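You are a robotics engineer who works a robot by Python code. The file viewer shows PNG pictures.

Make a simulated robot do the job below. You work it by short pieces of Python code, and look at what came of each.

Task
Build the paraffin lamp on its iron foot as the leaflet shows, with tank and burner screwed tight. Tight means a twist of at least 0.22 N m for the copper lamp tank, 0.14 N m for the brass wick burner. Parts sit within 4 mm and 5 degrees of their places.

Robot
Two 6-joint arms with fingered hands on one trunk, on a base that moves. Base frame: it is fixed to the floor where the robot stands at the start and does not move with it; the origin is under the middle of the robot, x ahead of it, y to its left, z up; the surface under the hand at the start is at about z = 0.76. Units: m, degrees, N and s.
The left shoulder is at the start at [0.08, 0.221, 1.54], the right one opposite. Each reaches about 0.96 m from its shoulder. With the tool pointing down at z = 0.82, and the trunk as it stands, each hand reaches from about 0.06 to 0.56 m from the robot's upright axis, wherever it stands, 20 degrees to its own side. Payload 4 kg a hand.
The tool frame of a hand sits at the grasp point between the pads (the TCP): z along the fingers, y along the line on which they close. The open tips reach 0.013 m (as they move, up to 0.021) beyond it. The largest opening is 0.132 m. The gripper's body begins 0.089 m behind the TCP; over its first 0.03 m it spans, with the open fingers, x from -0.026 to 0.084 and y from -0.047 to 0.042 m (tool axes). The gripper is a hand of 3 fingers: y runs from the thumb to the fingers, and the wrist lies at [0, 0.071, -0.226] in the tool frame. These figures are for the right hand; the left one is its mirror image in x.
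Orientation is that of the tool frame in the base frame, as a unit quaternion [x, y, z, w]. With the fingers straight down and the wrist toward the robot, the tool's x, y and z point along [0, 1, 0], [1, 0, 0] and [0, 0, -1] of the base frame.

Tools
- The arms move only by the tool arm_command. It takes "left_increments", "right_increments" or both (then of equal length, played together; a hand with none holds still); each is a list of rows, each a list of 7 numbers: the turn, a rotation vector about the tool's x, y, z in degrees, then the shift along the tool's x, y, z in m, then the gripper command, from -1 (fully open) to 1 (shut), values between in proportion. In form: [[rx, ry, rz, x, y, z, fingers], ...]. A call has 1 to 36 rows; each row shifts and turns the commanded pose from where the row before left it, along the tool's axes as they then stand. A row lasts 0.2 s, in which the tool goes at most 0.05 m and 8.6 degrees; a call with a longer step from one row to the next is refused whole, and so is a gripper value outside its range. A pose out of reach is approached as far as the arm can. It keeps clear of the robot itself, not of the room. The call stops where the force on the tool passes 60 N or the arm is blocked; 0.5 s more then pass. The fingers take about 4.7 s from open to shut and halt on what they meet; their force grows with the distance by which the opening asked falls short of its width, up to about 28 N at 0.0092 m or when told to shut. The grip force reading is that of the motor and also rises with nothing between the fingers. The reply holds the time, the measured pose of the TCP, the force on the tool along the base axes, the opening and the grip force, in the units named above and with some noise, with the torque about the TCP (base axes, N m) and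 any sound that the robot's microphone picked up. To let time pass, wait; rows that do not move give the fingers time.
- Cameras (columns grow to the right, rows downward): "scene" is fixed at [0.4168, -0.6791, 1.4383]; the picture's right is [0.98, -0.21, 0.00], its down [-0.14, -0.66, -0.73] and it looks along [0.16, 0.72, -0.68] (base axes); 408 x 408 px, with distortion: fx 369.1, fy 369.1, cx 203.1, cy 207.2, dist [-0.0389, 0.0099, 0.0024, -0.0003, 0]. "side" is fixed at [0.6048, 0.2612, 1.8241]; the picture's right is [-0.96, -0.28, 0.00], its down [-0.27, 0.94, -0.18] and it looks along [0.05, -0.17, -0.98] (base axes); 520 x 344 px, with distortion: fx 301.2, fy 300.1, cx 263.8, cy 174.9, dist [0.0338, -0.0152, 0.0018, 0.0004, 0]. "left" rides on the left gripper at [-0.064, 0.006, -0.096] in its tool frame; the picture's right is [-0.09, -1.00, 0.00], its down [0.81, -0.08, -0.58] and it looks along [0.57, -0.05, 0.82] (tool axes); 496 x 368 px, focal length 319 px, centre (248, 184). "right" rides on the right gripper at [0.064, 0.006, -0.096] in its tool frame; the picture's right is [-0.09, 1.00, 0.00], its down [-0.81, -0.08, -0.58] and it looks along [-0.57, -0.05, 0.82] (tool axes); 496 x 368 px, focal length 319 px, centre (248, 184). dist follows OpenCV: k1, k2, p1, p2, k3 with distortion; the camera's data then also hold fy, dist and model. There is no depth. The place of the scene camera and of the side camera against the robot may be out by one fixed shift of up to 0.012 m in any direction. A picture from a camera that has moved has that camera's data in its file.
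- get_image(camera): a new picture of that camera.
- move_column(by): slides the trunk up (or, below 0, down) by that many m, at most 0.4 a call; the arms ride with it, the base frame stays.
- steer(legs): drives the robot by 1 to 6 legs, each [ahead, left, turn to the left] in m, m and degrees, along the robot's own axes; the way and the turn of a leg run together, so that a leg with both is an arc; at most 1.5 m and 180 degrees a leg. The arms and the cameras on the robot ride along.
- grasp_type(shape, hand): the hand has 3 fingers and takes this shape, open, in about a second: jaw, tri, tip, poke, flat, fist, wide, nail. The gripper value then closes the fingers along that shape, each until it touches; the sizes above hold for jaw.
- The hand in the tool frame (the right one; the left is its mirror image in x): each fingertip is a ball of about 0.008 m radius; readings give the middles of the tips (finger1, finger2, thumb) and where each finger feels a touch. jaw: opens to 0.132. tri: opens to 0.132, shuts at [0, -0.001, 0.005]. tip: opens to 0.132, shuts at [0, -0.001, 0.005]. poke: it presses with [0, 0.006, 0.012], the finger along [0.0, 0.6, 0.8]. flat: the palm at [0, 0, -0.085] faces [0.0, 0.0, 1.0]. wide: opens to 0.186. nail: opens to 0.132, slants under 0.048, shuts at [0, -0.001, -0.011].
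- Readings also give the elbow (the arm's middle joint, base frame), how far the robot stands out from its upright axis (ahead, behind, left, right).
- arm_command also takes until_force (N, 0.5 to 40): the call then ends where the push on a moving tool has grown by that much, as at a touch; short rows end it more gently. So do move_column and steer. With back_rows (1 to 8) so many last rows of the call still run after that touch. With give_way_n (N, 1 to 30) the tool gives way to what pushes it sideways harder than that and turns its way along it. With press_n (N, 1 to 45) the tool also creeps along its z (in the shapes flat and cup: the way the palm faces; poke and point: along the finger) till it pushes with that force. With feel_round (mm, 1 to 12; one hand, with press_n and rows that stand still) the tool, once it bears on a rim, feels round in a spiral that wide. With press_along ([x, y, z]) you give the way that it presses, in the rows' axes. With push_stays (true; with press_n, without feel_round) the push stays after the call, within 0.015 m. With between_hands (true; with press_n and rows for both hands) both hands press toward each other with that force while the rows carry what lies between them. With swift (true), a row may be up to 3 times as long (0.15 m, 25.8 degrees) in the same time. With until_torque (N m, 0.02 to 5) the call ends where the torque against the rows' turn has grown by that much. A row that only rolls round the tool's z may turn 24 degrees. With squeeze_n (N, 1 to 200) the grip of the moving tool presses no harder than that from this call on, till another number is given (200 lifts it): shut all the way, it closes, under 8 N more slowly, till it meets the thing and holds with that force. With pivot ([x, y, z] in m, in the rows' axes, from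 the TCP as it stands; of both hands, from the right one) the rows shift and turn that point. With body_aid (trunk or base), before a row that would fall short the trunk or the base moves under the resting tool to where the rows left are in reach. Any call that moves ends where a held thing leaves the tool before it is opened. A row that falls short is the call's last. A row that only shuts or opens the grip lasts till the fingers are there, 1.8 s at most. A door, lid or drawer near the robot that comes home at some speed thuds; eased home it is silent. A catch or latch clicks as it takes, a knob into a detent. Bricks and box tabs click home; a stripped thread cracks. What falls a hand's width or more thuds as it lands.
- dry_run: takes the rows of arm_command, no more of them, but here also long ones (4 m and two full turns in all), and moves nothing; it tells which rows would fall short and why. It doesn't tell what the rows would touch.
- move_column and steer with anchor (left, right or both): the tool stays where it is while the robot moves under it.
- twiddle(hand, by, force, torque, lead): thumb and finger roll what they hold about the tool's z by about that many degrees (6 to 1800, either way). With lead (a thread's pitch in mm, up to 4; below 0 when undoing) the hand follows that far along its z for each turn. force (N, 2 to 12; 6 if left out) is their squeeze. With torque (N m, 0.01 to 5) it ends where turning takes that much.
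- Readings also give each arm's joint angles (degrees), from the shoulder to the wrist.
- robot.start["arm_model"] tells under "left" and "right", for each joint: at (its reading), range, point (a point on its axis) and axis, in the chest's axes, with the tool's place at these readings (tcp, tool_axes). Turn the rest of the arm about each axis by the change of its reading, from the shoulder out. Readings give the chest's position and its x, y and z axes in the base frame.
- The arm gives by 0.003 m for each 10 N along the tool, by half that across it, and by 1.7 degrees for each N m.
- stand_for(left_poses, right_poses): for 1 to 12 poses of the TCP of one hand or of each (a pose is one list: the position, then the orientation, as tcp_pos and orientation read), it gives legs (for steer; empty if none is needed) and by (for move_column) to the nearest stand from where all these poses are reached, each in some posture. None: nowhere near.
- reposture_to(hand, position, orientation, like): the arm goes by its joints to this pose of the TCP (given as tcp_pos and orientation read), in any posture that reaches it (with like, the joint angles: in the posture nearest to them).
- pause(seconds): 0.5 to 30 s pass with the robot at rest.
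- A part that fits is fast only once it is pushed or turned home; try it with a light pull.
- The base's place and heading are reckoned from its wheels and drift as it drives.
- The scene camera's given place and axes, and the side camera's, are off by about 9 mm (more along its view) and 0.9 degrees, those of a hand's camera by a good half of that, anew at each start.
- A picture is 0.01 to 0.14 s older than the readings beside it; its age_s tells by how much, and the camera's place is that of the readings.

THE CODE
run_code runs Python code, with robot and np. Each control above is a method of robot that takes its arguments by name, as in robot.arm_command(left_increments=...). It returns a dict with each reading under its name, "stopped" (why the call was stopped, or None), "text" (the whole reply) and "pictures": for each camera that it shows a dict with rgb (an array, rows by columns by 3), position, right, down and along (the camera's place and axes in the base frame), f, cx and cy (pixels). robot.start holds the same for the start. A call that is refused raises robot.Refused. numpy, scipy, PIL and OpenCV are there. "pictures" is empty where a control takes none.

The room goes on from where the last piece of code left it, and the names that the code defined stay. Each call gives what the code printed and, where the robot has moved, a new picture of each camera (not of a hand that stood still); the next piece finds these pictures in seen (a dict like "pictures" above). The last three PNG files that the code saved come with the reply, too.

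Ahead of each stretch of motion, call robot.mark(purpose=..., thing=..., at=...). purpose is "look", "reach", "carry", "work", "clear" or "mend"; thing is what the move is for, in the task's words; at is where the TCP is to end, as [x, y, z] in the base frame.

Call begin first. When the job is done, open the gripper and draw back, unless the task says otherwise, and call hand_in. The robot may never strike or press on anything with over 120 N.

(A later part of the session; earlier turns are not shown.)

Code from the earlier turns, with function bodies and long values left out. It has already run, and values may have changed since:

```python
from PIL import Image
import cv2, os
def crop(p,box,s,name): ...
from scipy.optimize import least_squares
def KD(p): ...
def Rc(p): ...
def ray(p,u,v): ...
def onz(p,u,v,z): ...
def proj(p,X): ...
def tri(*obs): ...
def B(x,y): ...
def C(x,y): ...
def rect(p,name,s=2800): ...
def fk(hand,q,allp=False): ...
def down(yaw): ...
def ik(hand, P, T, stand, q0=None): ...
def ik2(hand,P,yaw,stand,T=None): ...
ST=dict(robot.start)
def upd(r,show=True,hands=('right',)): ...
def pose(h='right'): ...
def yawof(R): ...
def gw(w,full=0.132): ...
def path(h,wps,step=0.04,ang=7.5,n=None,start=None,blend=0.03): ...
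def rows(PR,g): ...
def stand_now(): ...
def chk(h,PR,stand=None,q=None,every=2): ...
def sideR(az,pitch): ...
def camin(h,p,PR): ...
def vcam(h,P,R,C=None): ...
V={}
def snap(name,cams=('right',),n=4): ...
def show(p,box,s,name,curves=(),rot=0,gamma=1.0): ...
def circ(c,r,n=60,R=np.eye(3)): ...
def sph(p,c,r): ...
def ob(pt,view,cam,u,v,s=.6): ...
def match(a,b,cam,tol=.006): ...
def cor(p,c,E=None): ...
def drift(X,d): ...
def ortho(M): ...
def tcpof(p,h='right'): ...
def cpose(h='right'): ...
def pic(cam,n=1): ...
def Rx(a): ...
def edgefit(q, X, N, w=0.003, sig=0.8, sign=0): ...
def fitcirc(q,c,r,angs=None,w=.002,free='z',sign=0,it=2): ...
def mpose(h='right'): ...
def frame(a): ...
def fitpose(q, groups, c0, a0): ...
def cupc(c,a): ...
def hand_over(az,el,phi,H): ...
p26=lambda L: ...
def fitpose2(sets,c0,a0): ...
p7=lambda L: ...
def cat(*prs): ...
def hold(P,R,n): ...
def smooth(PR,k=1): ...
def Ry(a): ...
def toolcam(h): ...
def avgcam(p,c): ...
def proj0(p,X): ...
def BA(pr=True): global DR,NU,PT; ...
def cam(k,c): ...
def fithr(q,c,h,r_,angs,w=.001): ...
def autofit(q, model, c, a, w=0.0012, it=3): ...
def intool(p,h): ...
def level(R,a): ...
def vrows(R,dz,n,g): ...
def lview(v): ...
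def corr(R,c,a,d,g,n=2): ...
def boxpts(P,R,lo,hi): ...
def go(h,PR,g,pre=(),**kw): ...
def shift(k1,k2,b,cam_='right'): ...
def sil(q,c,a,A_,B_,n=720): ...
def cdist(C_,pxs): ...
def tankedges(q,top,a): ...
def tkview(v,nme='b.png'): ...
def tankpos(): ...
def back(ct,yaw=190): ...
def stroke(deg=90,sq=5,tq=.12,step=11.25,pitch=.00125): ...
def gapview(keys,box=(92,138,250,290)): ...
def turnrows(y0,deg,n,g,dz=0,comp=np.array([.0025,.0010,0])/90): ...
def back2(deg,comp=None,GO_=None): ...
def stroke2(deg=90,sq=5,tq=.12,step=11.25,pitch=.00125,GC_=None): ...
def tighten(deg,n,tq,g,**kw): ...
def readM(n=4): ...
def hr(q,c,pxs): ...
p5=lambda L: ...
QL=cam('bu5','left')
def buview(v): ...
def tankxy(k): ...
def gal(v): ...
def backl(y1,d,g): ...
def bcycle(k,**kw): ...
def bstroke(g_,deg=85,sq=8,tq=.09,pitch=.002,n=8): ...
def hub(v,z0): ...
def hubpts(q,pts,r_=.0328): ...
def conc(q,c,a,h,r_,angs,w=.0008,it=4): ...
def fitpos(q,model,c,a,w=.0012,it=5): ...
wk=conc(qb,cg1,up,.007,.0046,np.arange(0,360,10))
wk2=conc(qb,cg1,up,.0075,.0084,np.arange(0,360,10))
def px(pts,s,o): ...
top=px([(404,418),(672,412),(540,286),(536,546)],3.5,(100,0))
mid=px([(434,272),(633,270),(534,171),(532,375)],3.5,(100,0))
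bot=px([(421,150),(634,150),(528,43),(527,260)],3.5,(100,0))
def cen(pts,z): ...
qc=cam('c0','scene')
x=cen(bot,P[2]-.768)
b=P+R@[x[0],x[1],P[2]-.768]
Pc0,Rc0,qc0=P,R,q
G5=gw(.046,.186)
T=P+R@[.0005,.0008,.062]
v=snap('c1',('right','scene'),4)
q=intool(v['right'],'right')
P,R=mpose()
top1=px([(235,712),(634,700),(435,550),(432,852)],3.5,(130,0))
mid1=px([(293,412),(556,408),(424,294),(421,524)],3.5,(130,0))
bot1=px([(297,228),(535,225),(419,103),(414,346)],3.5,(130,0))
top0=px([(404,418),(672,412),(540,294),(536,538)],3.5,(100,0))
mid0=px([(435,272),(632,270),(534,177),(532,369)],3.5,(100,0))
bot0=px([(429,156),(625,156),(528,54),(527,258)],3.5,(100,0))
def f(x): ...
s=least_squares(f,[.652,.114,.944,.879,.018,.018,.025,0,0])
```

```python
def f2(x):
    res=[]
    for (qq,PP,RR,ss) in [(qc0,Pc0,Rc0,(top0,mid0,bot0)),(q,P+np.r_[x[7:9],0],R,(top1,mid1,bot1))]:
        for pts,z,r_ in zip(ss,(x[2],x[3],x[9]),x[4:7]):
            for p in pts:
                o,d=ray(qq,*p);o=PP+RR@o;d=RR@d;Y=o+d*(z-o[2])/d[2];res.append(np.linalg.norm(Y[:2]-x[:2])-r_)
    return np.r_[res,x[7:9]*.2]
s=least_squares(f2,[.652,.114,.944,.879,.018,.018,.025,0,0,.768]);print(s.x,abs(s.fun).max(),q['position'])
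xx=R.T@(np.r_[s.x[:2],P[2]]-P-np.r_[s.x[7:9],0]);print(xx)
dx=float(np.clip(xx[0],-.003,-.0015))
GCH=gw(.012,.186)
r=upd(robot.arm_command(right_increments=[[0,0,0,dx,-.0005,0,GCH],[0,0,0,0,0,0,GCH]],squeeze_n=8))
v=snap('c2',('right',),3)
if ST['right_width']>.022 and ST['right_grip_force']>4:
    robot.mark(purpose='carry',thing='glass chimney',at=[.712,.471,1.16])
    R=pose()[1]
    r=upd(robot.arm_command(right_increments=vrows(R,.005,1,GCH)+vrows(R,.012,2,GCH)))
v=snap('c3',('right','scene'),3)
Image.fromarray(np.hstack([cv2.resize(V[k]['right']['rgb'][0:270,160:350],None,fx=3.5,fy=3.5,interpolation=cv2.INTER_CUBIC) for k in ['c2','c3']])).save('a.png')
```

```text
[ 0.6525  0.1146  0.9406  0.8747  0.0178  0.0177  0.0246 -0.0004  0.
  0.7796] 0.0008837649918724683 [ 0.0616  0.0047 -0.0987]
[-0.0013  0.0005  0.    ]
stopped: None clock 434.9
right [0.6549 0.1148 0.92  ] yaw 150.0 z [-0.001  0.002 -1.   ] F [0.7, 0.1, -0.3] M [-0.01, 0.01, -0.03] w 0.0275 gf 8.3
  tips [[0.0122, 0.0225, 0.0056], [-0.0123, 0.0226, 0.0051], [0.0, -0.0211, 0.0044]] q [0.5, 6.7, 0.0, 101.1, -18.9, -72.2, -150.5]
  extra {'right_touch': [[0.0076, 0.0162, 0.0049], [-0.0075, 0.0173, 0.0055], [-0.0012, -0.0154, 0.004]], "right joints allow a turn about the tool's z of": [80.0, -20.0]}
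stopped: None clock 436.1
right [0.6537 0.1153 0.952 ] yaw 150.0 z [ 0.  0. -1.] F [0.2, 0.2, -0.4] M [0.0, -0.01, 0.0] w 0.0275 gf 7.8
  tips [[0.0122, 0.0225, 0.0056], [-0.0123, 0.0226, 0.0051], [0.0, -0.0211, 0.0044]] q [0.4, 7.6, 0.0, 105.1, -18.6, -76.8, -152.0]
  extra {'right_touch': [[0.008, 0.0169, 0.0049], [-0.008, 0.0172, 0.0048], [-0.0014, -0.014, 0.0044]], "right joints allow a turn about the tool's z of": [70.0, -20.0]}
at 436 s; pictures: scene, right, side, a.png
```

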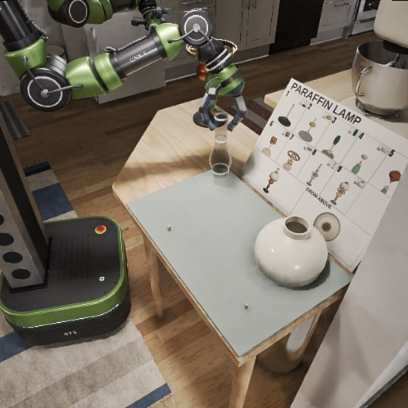

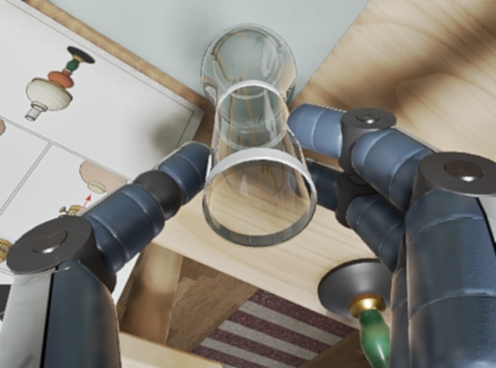

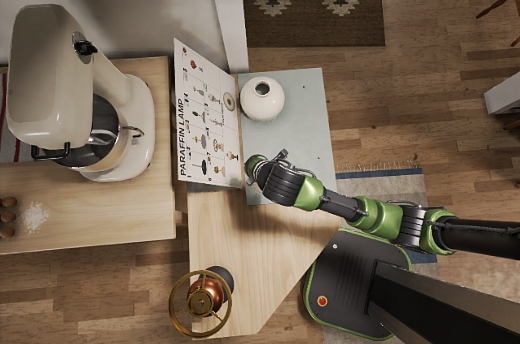

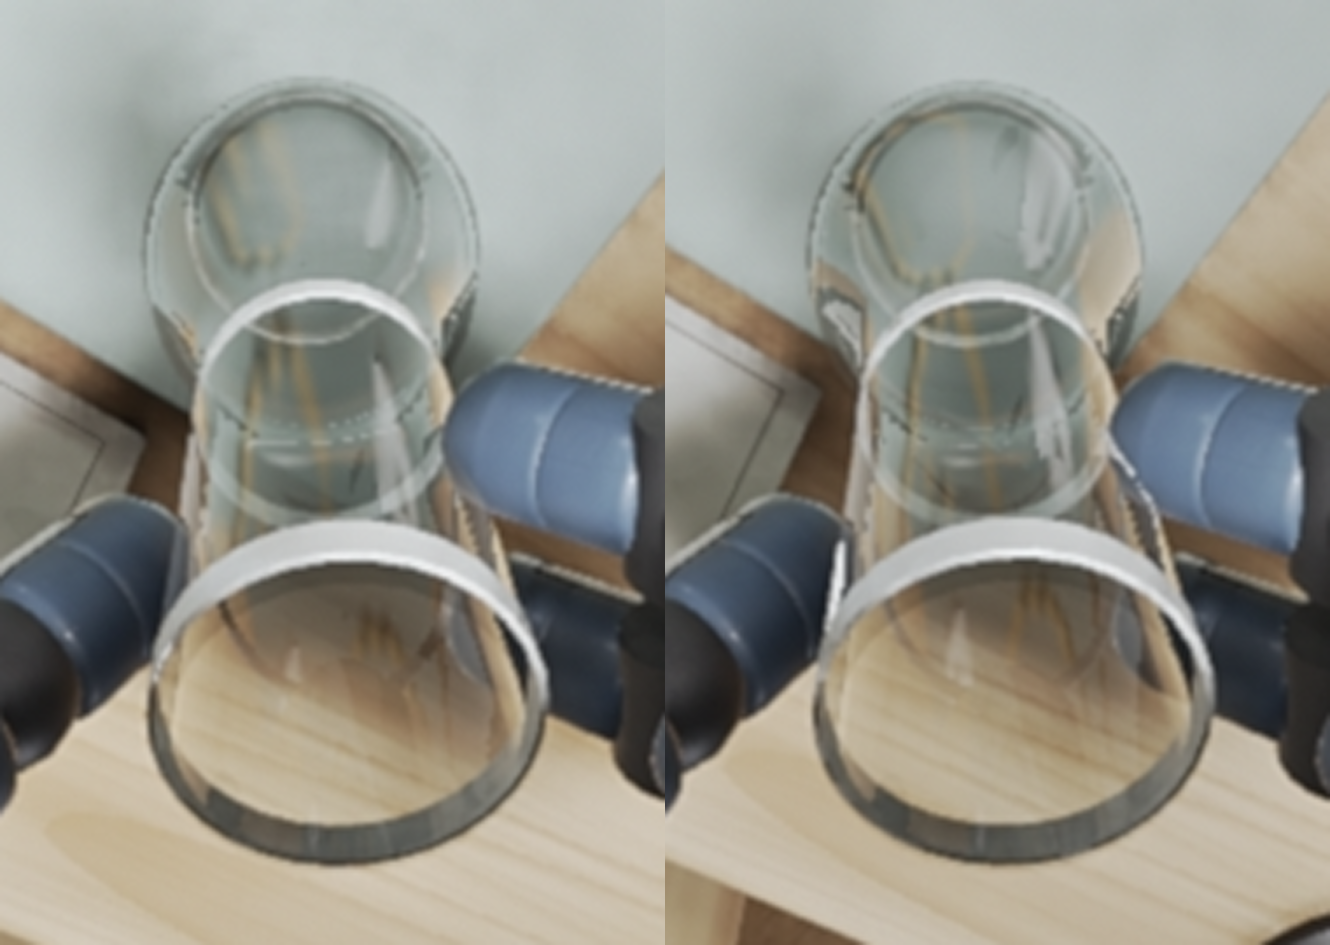

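```python
LAMP2=np.array([.7117,.4708])
PR=smooth(path('right',[([.665,.15,1.03],down(153)),([.70,.31,1.20],down(162)),([.707,.38,1.21],down(162)),([*LAMP2,1.197],down(162))],step=.03),2)
chk('right',PR,every=2)
print([(float(round(np.linalg.norm(p[:2]-LAMP2),3)),float(round(p[2]-.152,3))) for p in PR[0]])
print(robot.dry_run(right_increments=rows(PR,GCH))['text'])
```

```text
0 [0.654 0.115 0.952] [  -0.    9.    0.  103.  -19.  -77. -151.] 0.0
2 [0.659 0.133 0.991] [  -3.   12.    0.  106.  -19.  -83. -153.] 0.0
4 [0.667 0.161 1.039] [  -6.   16.    0.  109.  -20.  -90. -154.] 0.0
6 [0.676 0.198 1.081] [ -10.   21.    0.  110.  -21.  -96. -155.] 0.0
8 [0.684 0.237 1.122] [ -14.   27.    0.  109.  -23. -101. -155.] 0.0
10 [0.692 0.275 1.163] [ -18.   33.    0.  106.  -24. -105. -156.] 0.0
12 [0.7   0.319 1.196] [ -22.   39.    0.  103.  -26. -107. -155.] 0.0
14 [0.706 0.372 1.207] [ -27.   43.    0.   96.  -28. -107. -151.] 0.0
16 [0.709 0.428 1.203] [ -32.   46.    0.   89.  -31. -104. -146.] 0.0
18 [0.712 0.471 1.197] [ -36.   49.    0.   82.  -32. -102. -141.] 0.0
[(0.36, 0.8), (0.352, 0.818), (0.342, 0.839), (0.329, 0.863), (0.313, 0.887), (0.295, 0.908), (0.275, 0.929), (0.255, 0.95), (0.236, 0.97), (0.216, 0.991), (0.196, 1.011), (0.176, 1.03), (0.153, 1.044), (0.127, 1.052), (0.099, 1.055), (0.071, 1.054), (0.043, 1.051), (0.019, 1.048), (0.0, 1.045)]
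every row is in reach
right fingertips at the last pose, as now bent (base frame): [[0.689, 0.466, 1.19], [0.697, 0.489, 1.19], [0.734, 0.464, 1.191]]
at 436 s; pictures: scene, side
```

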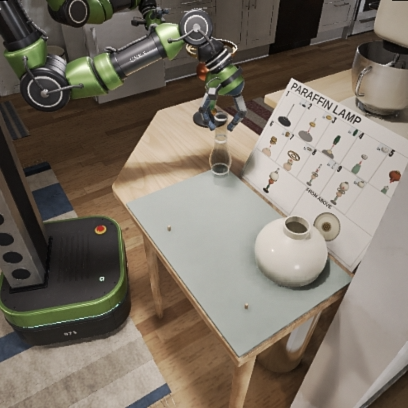

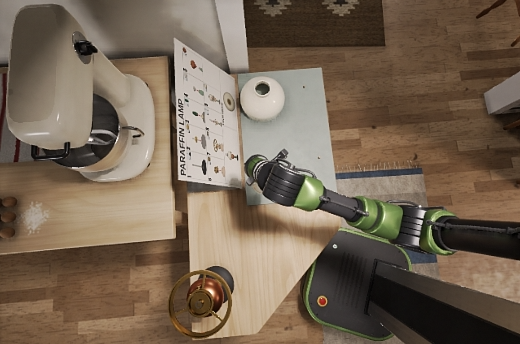

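```python
go('right',PR,GCH)
v=snap('c4',('right','left','scene','side'),4)
show(v['right'],(160,0,350,200),5,'a.png',gamma=.8)
show(v['left'],(30,30,260,200),5,'b.png',rot=-1,gamma=.8)
```

```text
stopped: None clock 440.2
right [0.7137 0.4719 1.1956] yaw 161.6 z [-0.004 -0.001 -1.   ] F [1.0, -1.0, -0.9] M [0.01, 0.02, 0.03] w 0.0282 gf 8.1
  tips [[0.0122, 0.0225, 0.0056], [-0.0123, 0.0226, 0.0051], [0.0, -0.0222, 0.0042]] q [-35.8, 47.2, 0.0, 85.8, -32.3, -103.8, -141.9]
  extra {'right_touch': [[0.0082, 0.0172, 0.005], [-0.0079, 0.0166, 0.0051], [-0.001, -0.0149, 0.0041]], "right joints allow a turn about the tool's z of": [30.0, -40.0]}
at 440 s; pictures: scene, right, side, a.png, b.png
```

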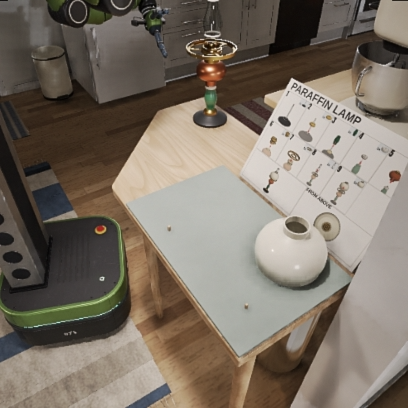

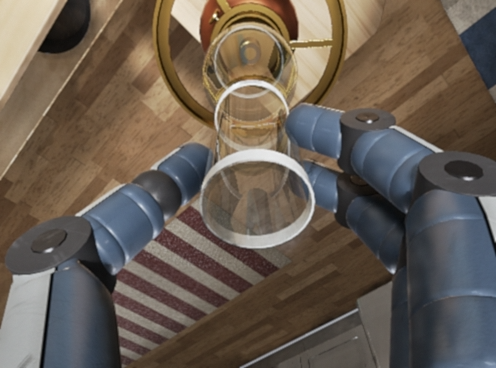

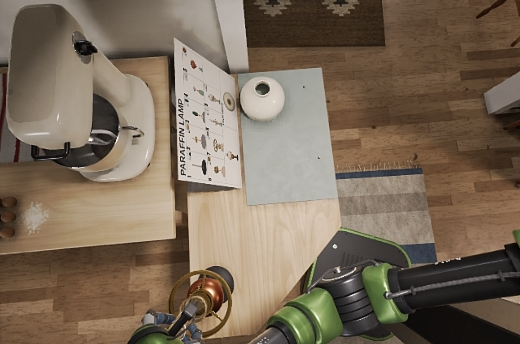

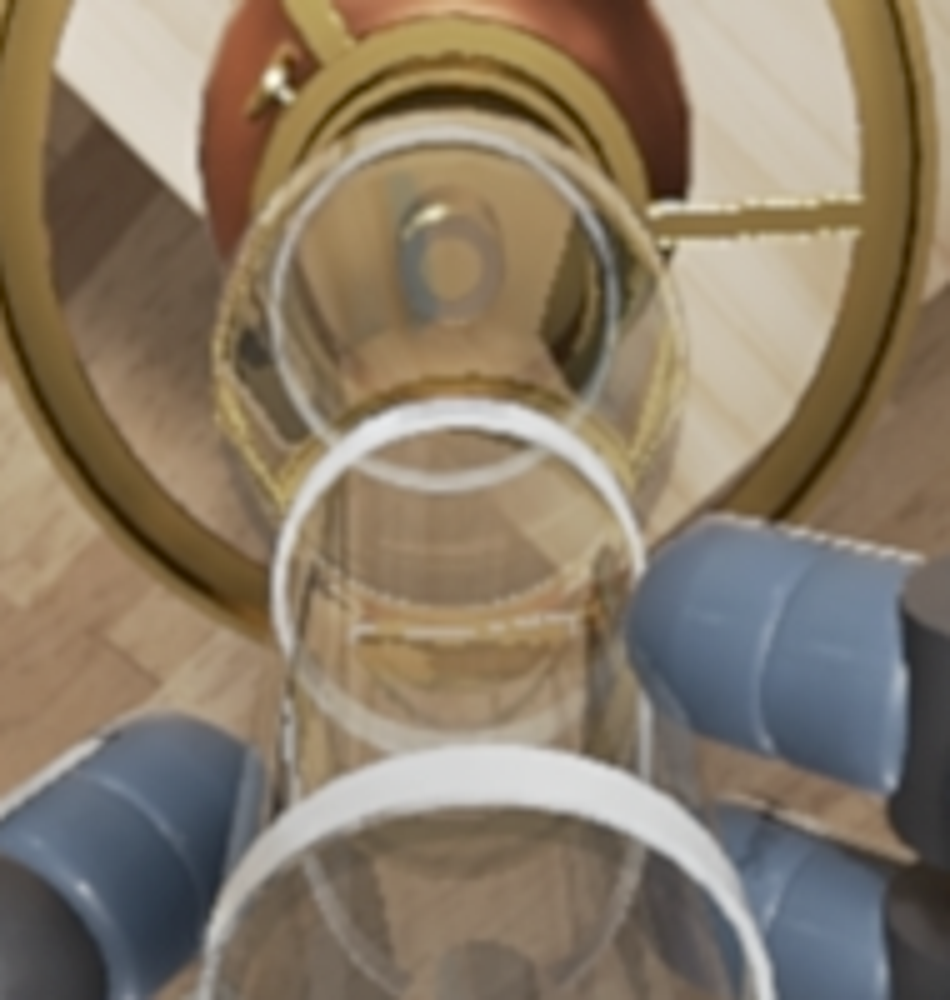

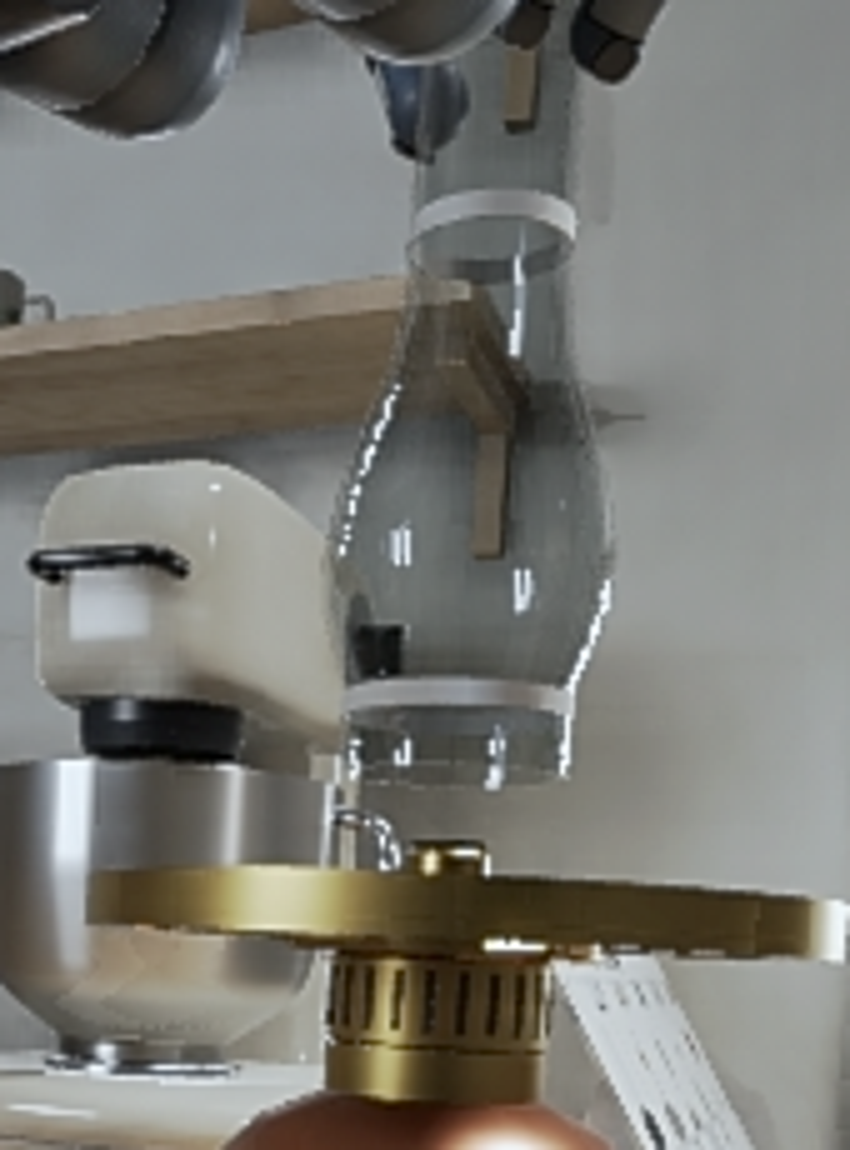

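```python
def lat(qq,u,w,C=LAMP2):
    o,d=ray(qq,u,w);n=np.r_[C-o[:2],0];n/=np.linalg.norm(n);t=np.array([n[1],-n[0],0]);Y=o+d*((np.r_[C,0]-o)@n)/(d@n);return np.array([(Y-np.r_[C,0])@t,Y[2]])
o=QL['position'];n=LAMP2-o[:2];n/=np.linalg.norm(n);TL=np.array([n[1],-n[0]]);print(o,TL,np.degrees(np.arctan2(TL[1],TL[0])))
show(v['left'],(150,75,260,145),11,'a.png',rot=-1,gamma=.8)
q=intool(v['right'],'right');P,R=mpose();up=R.T@[0,0,1.]
# shade ring seen in r19 against the gallery
q19=intool(V['r19']['right'],'right');P19,R19=V['r19']['right']['tcp'];u19=R19.T@[0,0,1.]
GMF=[(0,.02575,np.arange(0,360,6)),(wk[0],wk[1],np.arange(0,360,20)),(wk2[0],wk2[1],np.arange(0,360,20))]
o,d=ray(q19,252.2,137.5);c=R19.T@(np.r_[LAMP2,1.0192]-P19);cw=o+d*((c+wk[0]*u19-o)@u19)/(d@u19)-wk[0]*u19
g19=fitpos(q19,GMF,cw,u19,w=.0007);print('gal',g19,P19+R19@g19[0])
RM3=[(0,.0328,np.arange(-100,101,6)),(0,.0284,np.arange(-60,61,6)),(.003,.0788,np.r_[np.arange(66,100,4),np.arange(145,215,4),np.arange(268,296,4)])]
r19=autofit(q19,RM3,g19[0]-.0065*u19,u19,w=.001,it=6);print('ring',r19,P19+R19@r19[0],R19@r19[1])
```

```text
[0.5115 0.7729 1.0032] [-0.8335 -0.5525] -146.45913502091454
gal (array([0.0005, 0.0006, 0.0305]), 9.138542755289178e-05) [0.7112 0.4703 1.0197]
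ring (array([0.0013, 0.0006, 0.0364]), array([-0.0461,  0.0424, -0.998 ]), 0.00010877322455013494) [0.7108 0.47   1.0138] [-0.0032 -0.001   1.    ]
at 440 s; pictures: a.png
```

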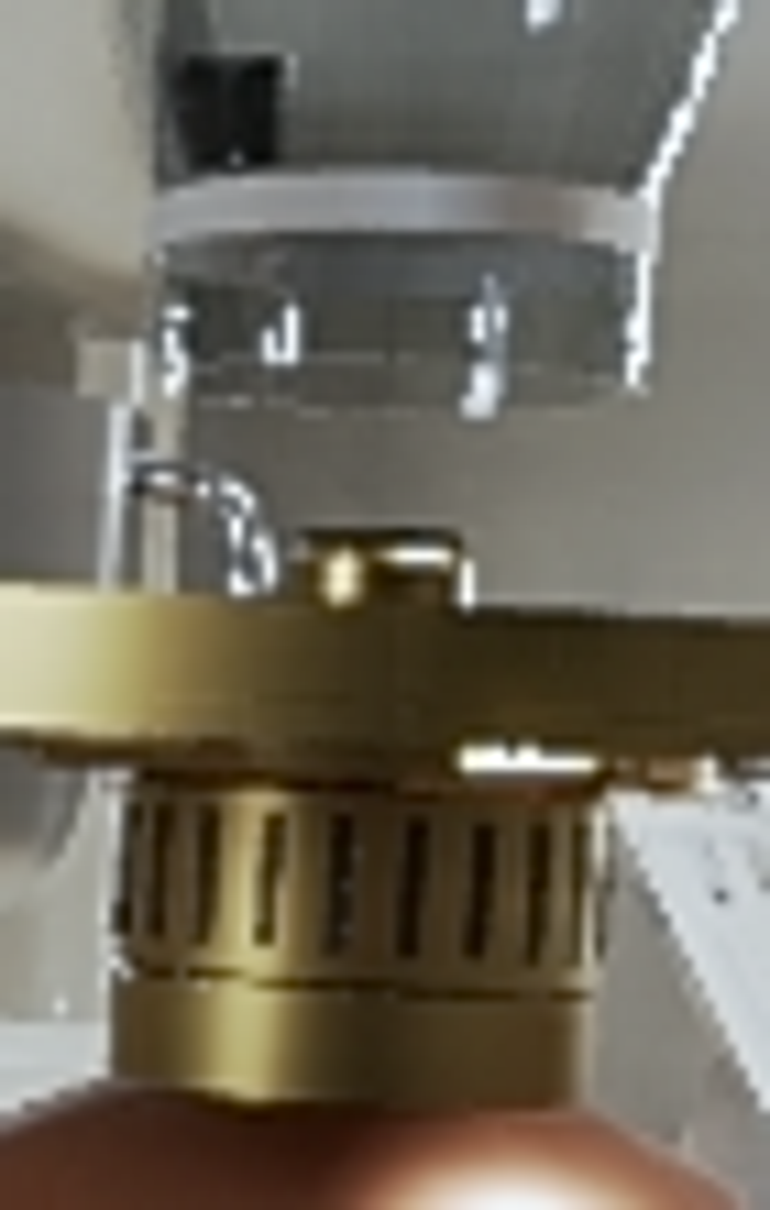

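```python
def L(X,Y,s=11,b=(150,145)): return lat(QL,b[0]+Y/s,b[1]-X/s)
for nm,a_,b_ in [('ring',(152,222),(659,232)),('bottom',(148,372),(644,385)),('wick',(299,570),(469,575)),('wicktop',(305,528),(458,532)),('body',(110,1010),(592,1035))]:
    A_,B_=L(*a_),L(*b_);print(nm,(A_+B_)/2,(B_-A_)[0]/2)
A_,B_=L(410,235,5,(30,200)),L(578,235,5,(30,200));print('mid',(A_+B_)/2,(B_-A_)[0]/2)
A_,B_=L(88,900,5,(30,200)),L(850,935,5,(30,200));print('rim',(A_+B_)/2,(B_-A_)/2)
c=R.T@(P19+R19@r19[0]-P)
RM4=[(0,.0328,np.arange(-20,70,6)),(.003,.0788,np.r_[np.arange(78,150,3),np.arange(215,284,3)]),(-.004,.0675,np.r_[np.arange(78,84,3),np.arange(276,284,3)])]
cr,e_=fitpos(q,RM4,c,up,w=.0025,it=8);cr,e_=fitpos(q,RM4,cr,up,w=.0012,it=4);print('shade ring',c,cr,e_,P+R@cr)
lo=px([(274,312),(614,305),(446,137),(442,485)],5,(160,0));mi=px([(279,590),(642,582),(462,412),(458,745)],5,(160,0))
for pts,zs in [(lo,(.135,.137,.14)),(mi,(.045,))]:
    for z in zs:
        x=cen(pts,z);print(z,x,R@(np.r_[x[:2],z]-cr))
show(q,(140,0,360,160),5,'a.png',[circ(cr+h*up,r_,90,frame(up)) for h,r_,_ in RM4],gamma=.8)
```

```text
ring [0.    1.058] 0.024492043054594306
bottom [0.0002 1.0432] 0.02406498427423187
wick [0.0007 1.0241] 0.008289535096367514
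wicktop [0.0002 1.0283] 0.007455220575769776
body [0.0004 0.9789] 0.023836465262223043
mid [0.0003 1.1556] 0.01734587925864904
rim [0.0017 1.0118] [0.0818 0.0001]
shade ring [0.0019 0.0015 0.1821] [0.001  0.0015 0.1896] 0.0004206111053561695 [0.7111 0.4708 1.0062]
0.135 [0.0016 0.0002 0.0239] [ 0.0013 -0.0009  0.0546]
0.137 [0.0011 0.0001 0.0241] [ 0.0015 -0.0004  0.0526]
0.14 [0.0003 0.0001 0.0244] [0.0018 0.0003 0.0496]
0.045 [-0.0002  0.0011  0.0172] [0.0014 0.0012 0.1446]
at 440 s; pictures: a.png
```

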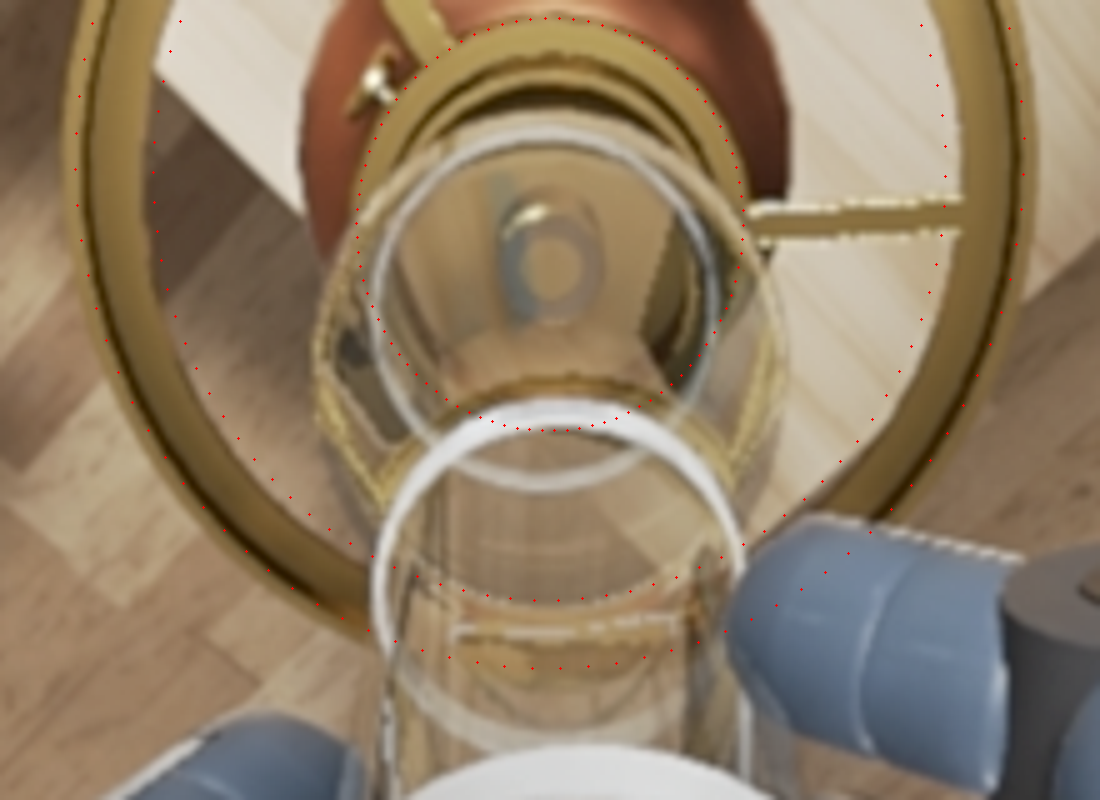

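```python
d=R.T@np.array([-.0012,.0011,-.019])
upd(robot.arm_command(right_increments=[[0,0,0,*map(float,d*k),GCH] for k in (.25,.45,.3)]))
v=snap('c5',('right','left'),4);q=intool(v['right'],'right');P,R=mpose();up=R.T@[0,0,1.]
show(v['left'],(150,75,260,145),11,'b.png',rot=-1,gamma=.8)
c=R.T@(P19+R19@r19[0]-P)
RM4=[(.003,.0788,np.r_[np.arange(78,135,3),np.arange(225,284,3)]),(-.0045,.0675,np.r_[np.arange(70,90,3),np.arange(270,290,3)])]
cr,e_=fitpos(q,RM4,c,up,w=.0012,it=6);print('shade ring',c,cr,e_,P+R@cr)
show(q,(130,0,370,160),5,'a.png',[circ(cr+h*up,r_,90,frame(up)) for h,r_,_ in RM4],gamma=.8)
```

```text
stopped: None clock 441.8
right [0.7127 0.4728 1.1758] yaw 161.6 z [-0.004 -0.001 -1.   ] F [-0.9, -0.3, -0.1] M [-0.01, 0.02, 0.03] w 0.0282 gf 8.3
  tips [[0.0122, 0.0225, 0.0056], [-0.0123, 0.0226, 0.0051], [0.0, -0.0222, 0.0042]] q [-35.9, 45.4, 0.0, 85.5, -32.0, -102.1, -140.7]
  extra {'right_touch': [[0.0081, 0.0169, 0.0049], [-0.0094, 0.0162, 0.0047], [-0.0011, -0.0149, 0.0035]], "right joints allow a turn about the tool's z of": [30.0, -40.0]}
shade ring [0.0029 0.0008 0.1622] [0.003  0.0007 0.1617] 0.000183269347466819 [0.7108 0.4698 1.0143]
at 442 s; pictures: scene, right, side, b.png, a.png
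```

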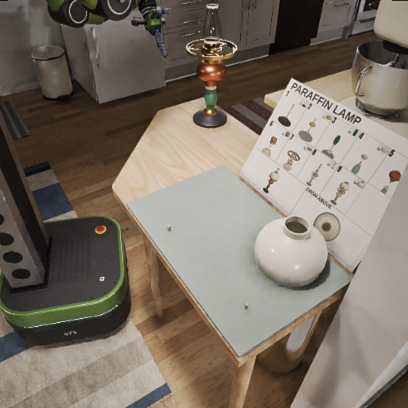

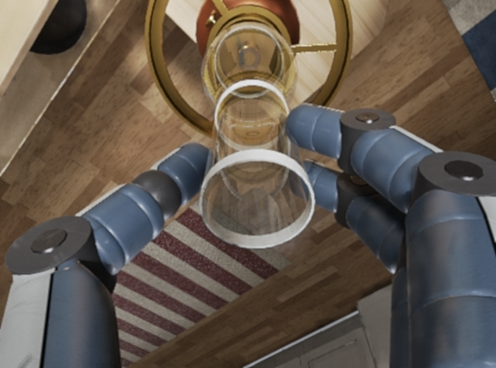

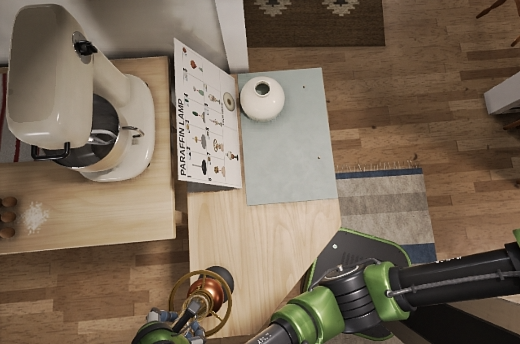

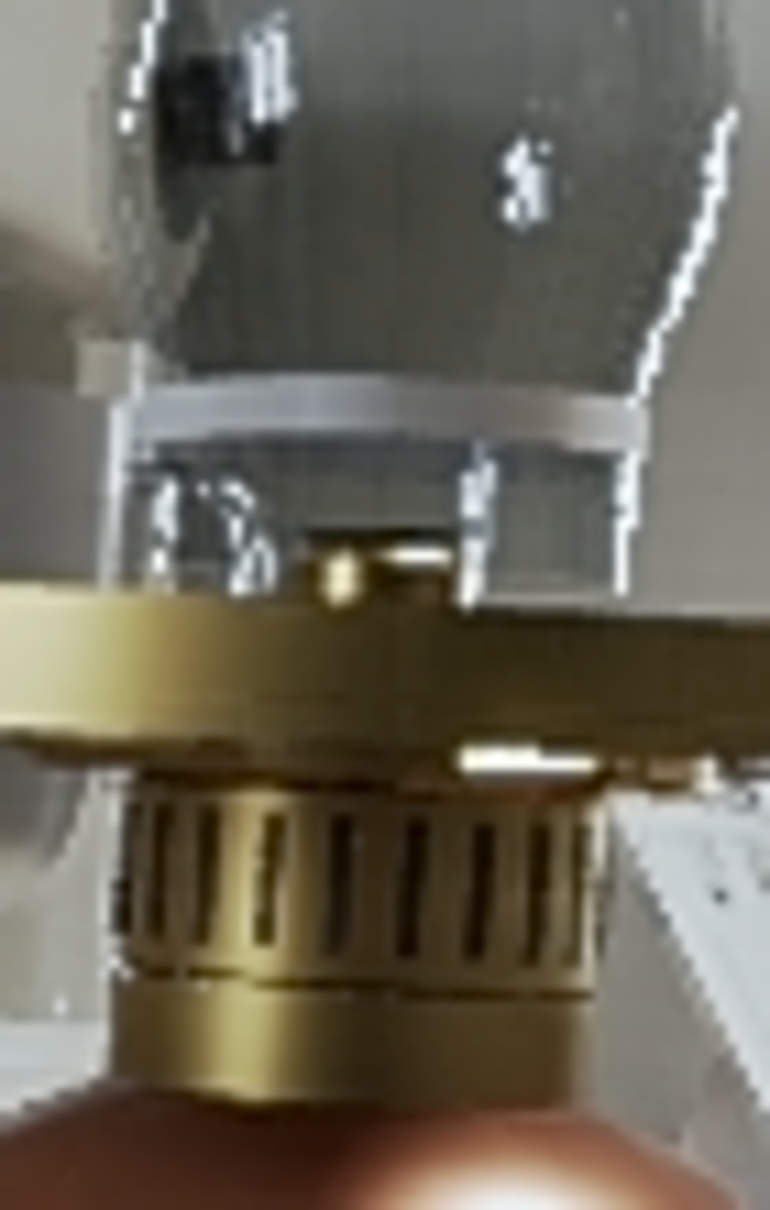

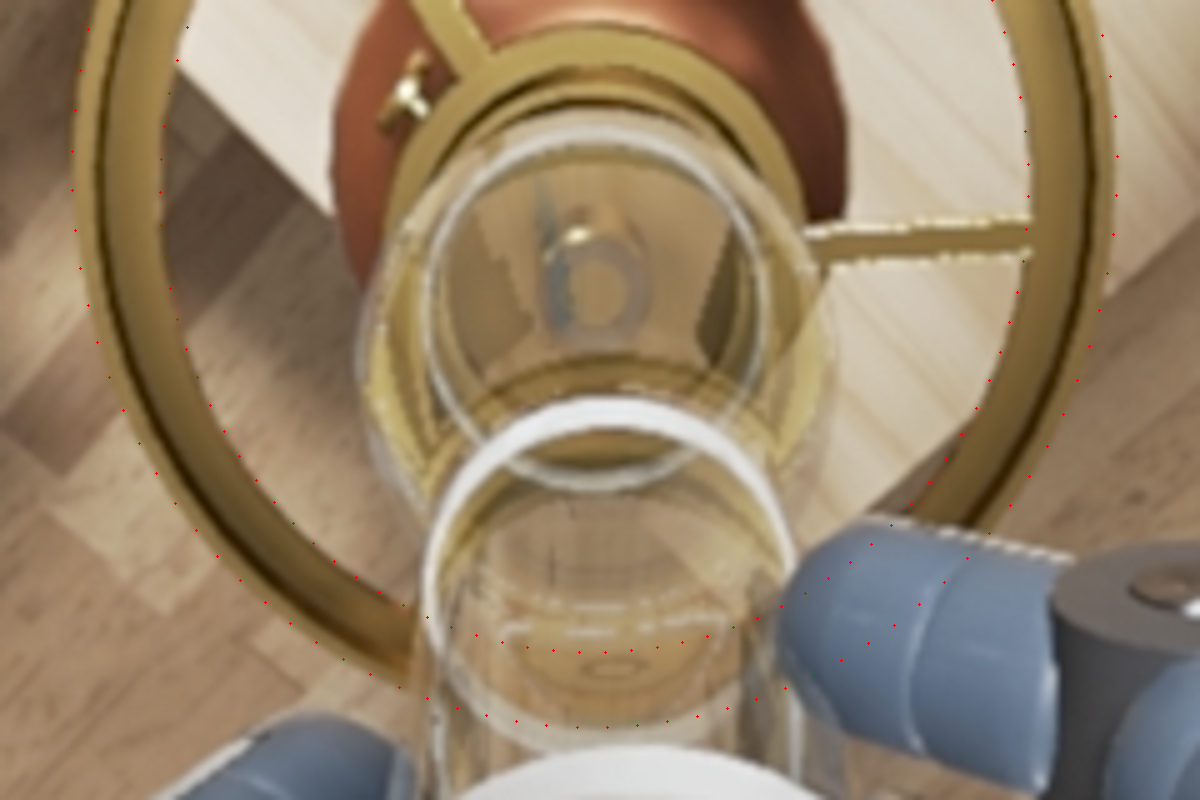

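```python
Pb=P
rw=[[0,0,0,.0004,.0006,.0015,GCH]]+vrows(R,-.002,6,GCH)+vrows(R,-.001,9,GCH)
r=upd(robot.arm_command(right_increments=rw,until_force=3.0))
v=snap('c6',('right','left'),4);q=intool(v['right'],'right');P,R=mpose();print(P-Pb)
show(v['left'],(60,55,260,165),6,'b.png',rot=-1,gamma=.8)
show(q,(130,0,370,260),4,'a.png',gamma=.8)
```

```text
stopped: stopped in row 5 (right hand): the force on the tool changed by as much as was asked; the commanded pose now lies on the row's line, as far along as the tool got clock 443.4
right [0.7124 0.472  1.1729] yaw 161.6 z [-0.004 -0.001 -1.   ] F [-0.1, 0.3, 0.0] M [0.01, -0.02, 0.0] w 0.0283 gf 7.8
  tips [[0.0122, 0.0207, 0.0043], [-0.0122, 0.0207, 0.0041], [0.0, -0.0222, 0.0042]] q [-35.8, 44.9, 0.0, 85.7, -32.0, -101.8, -140.6]
  extra {'right_touch': [[0.0089, 0.016, 0.0054], [-0.0075, 0.0169, 0.0049], [-0.0006, -0.0161, 0.0037]], "right joints allow a turn about the tool's z of": [30.0, -40.0], 'stopped in row 5 (right hand)': "the force on the tool changed by as much as was asked; the commanded pose now lies on the row's line, as far along as the tool got"}
[-0.0004 -0.0012 -0.0035]
at 443 s; pictures: scene, right, side, b.png, a.png
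```

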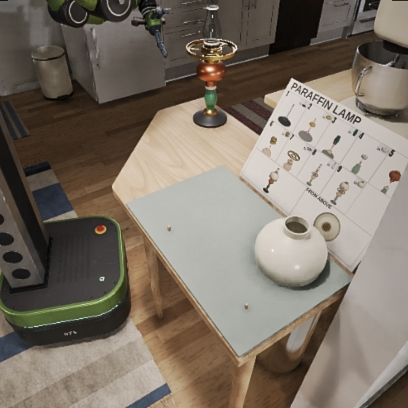

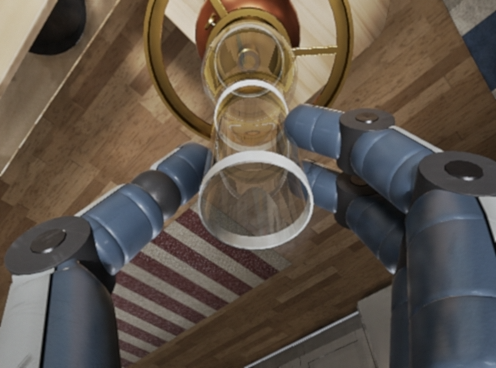

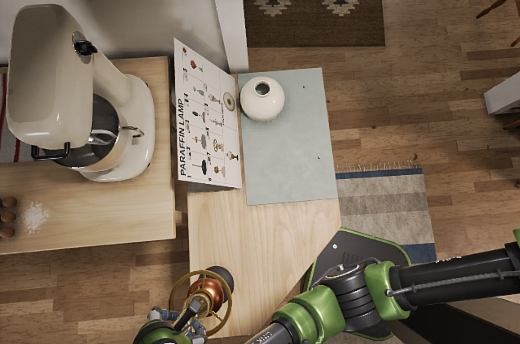

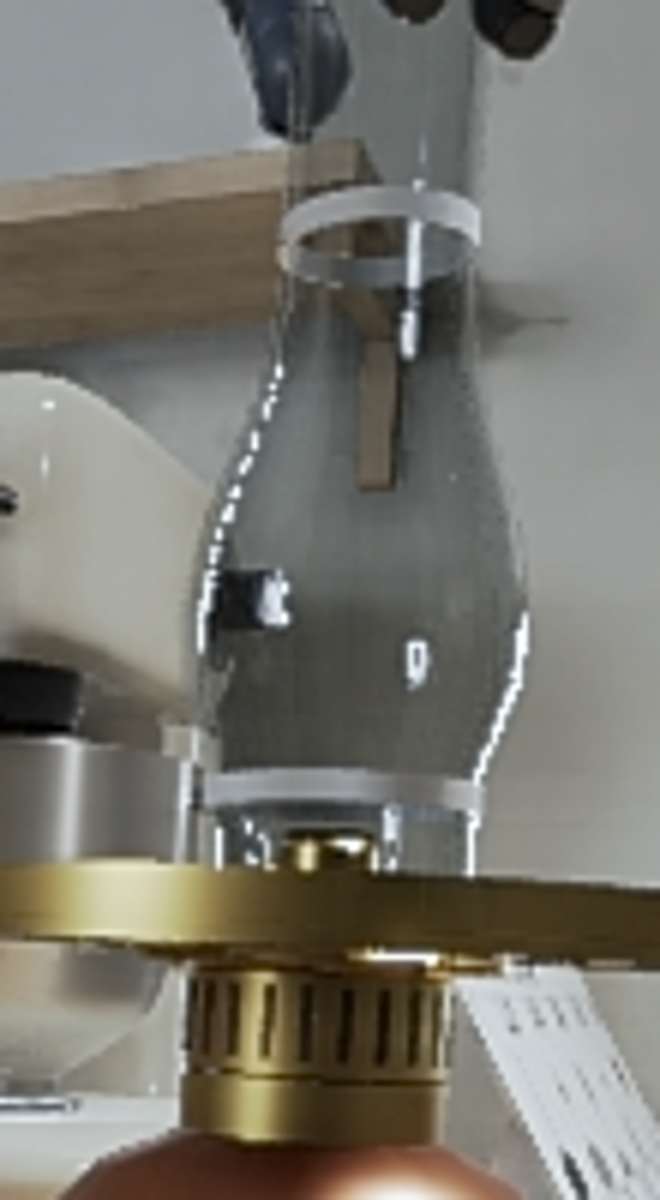

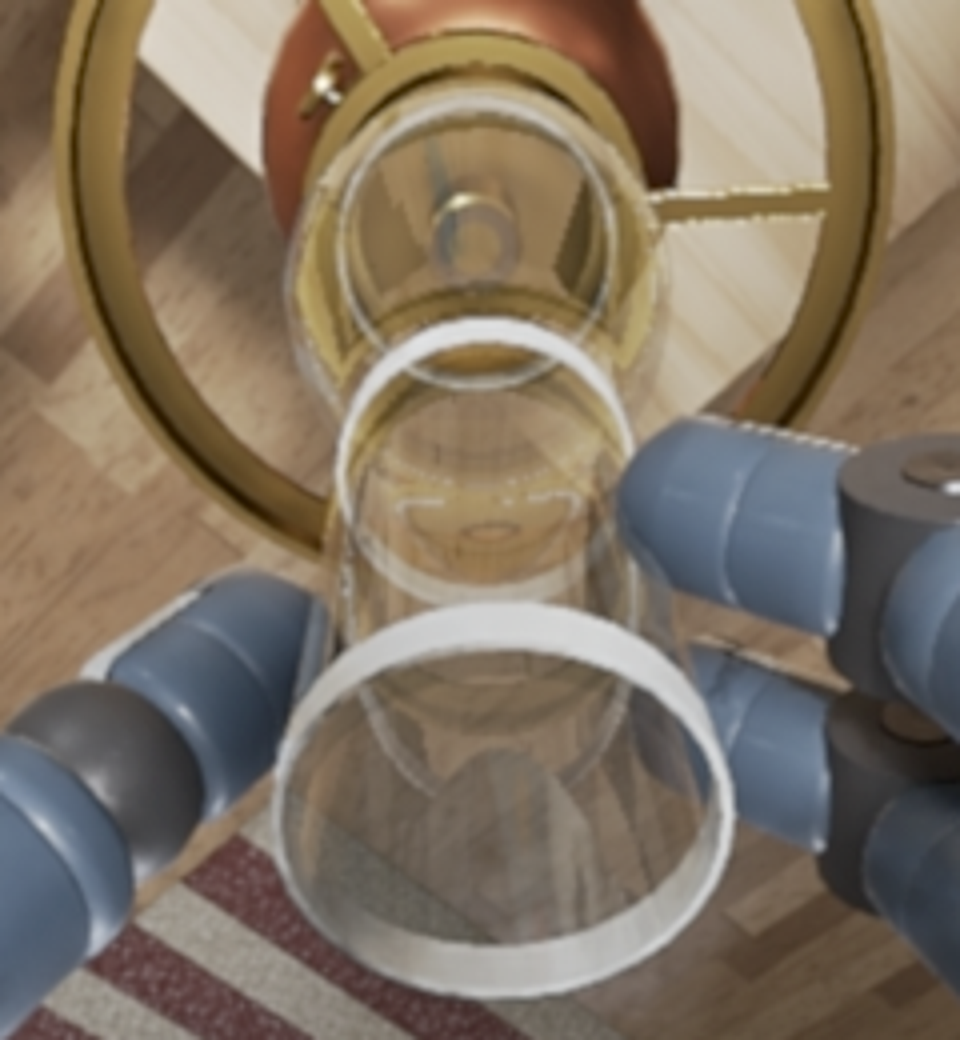

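```python
up=R.T@[0,0,1.]
cr,e_=fitpos(q,RM4,R.T@(P19+R19@r19[0]-P),up,w=.0012,it=6);print('shade ring',cr,e_)
lo=px([(343,245),(613,241),(480,104),(477,383)],4,(130,0));x=cen(lo,.138);print(x)
A_,B_=L(203,790,6,(60,165)),L(487,799,6,(60,165));print('ring',(A_+B_)/2,(B_-A_)[0]/2)
Image.fromarray(np.hstack([np.rot90(cv2.resize(V[k]['left']['rgb'][75:145,170:225],None,fx=10,fy=10,interpolation=cv2.INTER_CUBIC),-1) for k in ['c5','c6']])).save('a.png')
```

```text
shade ring [0.0015 0.0003 0.1579] 0.00012340932473757504
[0.0017 0.0007 0.0241]
ring [0.0024 1.0346] 0.02526303835533727
at 443 s; pictures: a.png
```

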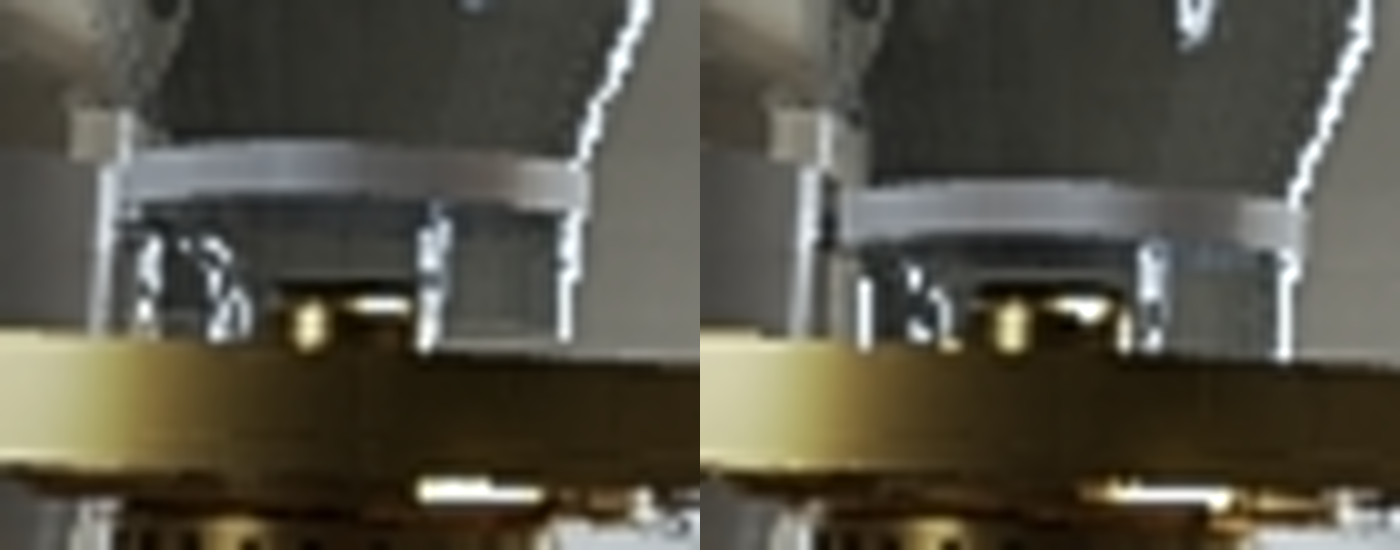

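```python
upd(robot.arm_command(right_increments=[[0,0,0,-.0005,0,-.001,GCH],[0,0,0,-.0012,-.0003,0,GCH]]))
v=snap('c7',('right','left'),4);q=intool(v['right'],'right');P,R=mpose();up=R.T@[0,0,1.]
cr,e_=fitpos(q,RM4,cr+[.0017,.0003,.001],up,w=.0012,it=6);print('shade ring',cr,e_)
Image.fromarray(np.hstack([np.rot90(cv2.resize(V[k]['left']['rgb'][75:145,170:225],None,fx=10,fy=10,interpolation=cv2.INTER_CUBIC),-1) for k in ['c5','c7']])).save('a.png')
show(q,(195,0,305,110),8,'b.png',[circ([x[0],x[1],.138],x[2])],gamma=.8)
```

```text
stopped: None clock 444.0
right [0.7125 0.4717 1.1727] yaw 161.6 z [-0.004 -0.001 -1.   ] F [0.3, 0.1, -1.9] M [0.02, -0.01, -0.01] w 0.0283 gf 7.9
  tips [[0.0122, 0.0207, 0.0043], [-0.0122, 0.0207, 0.0041], [0.0, -0.0222, 0.0042]] q [-35.8, 45.0, 0.0, 85.5, -32.0, -101.8, -140.6]
  extra {'right_touch': [[0.0079, 0.0166, 0.0046], [-0.0082, 0.0168, 0.0053], [-0.0007, -0.016, 0.0037]], "right joints allow a turn about the tool's z of": [30.0, -40.0]}
shade ring [0.0046 0.0007 0.1611] 0.000377838641487771
at 444 s; pictures: scene, side, a.png, b.png
```

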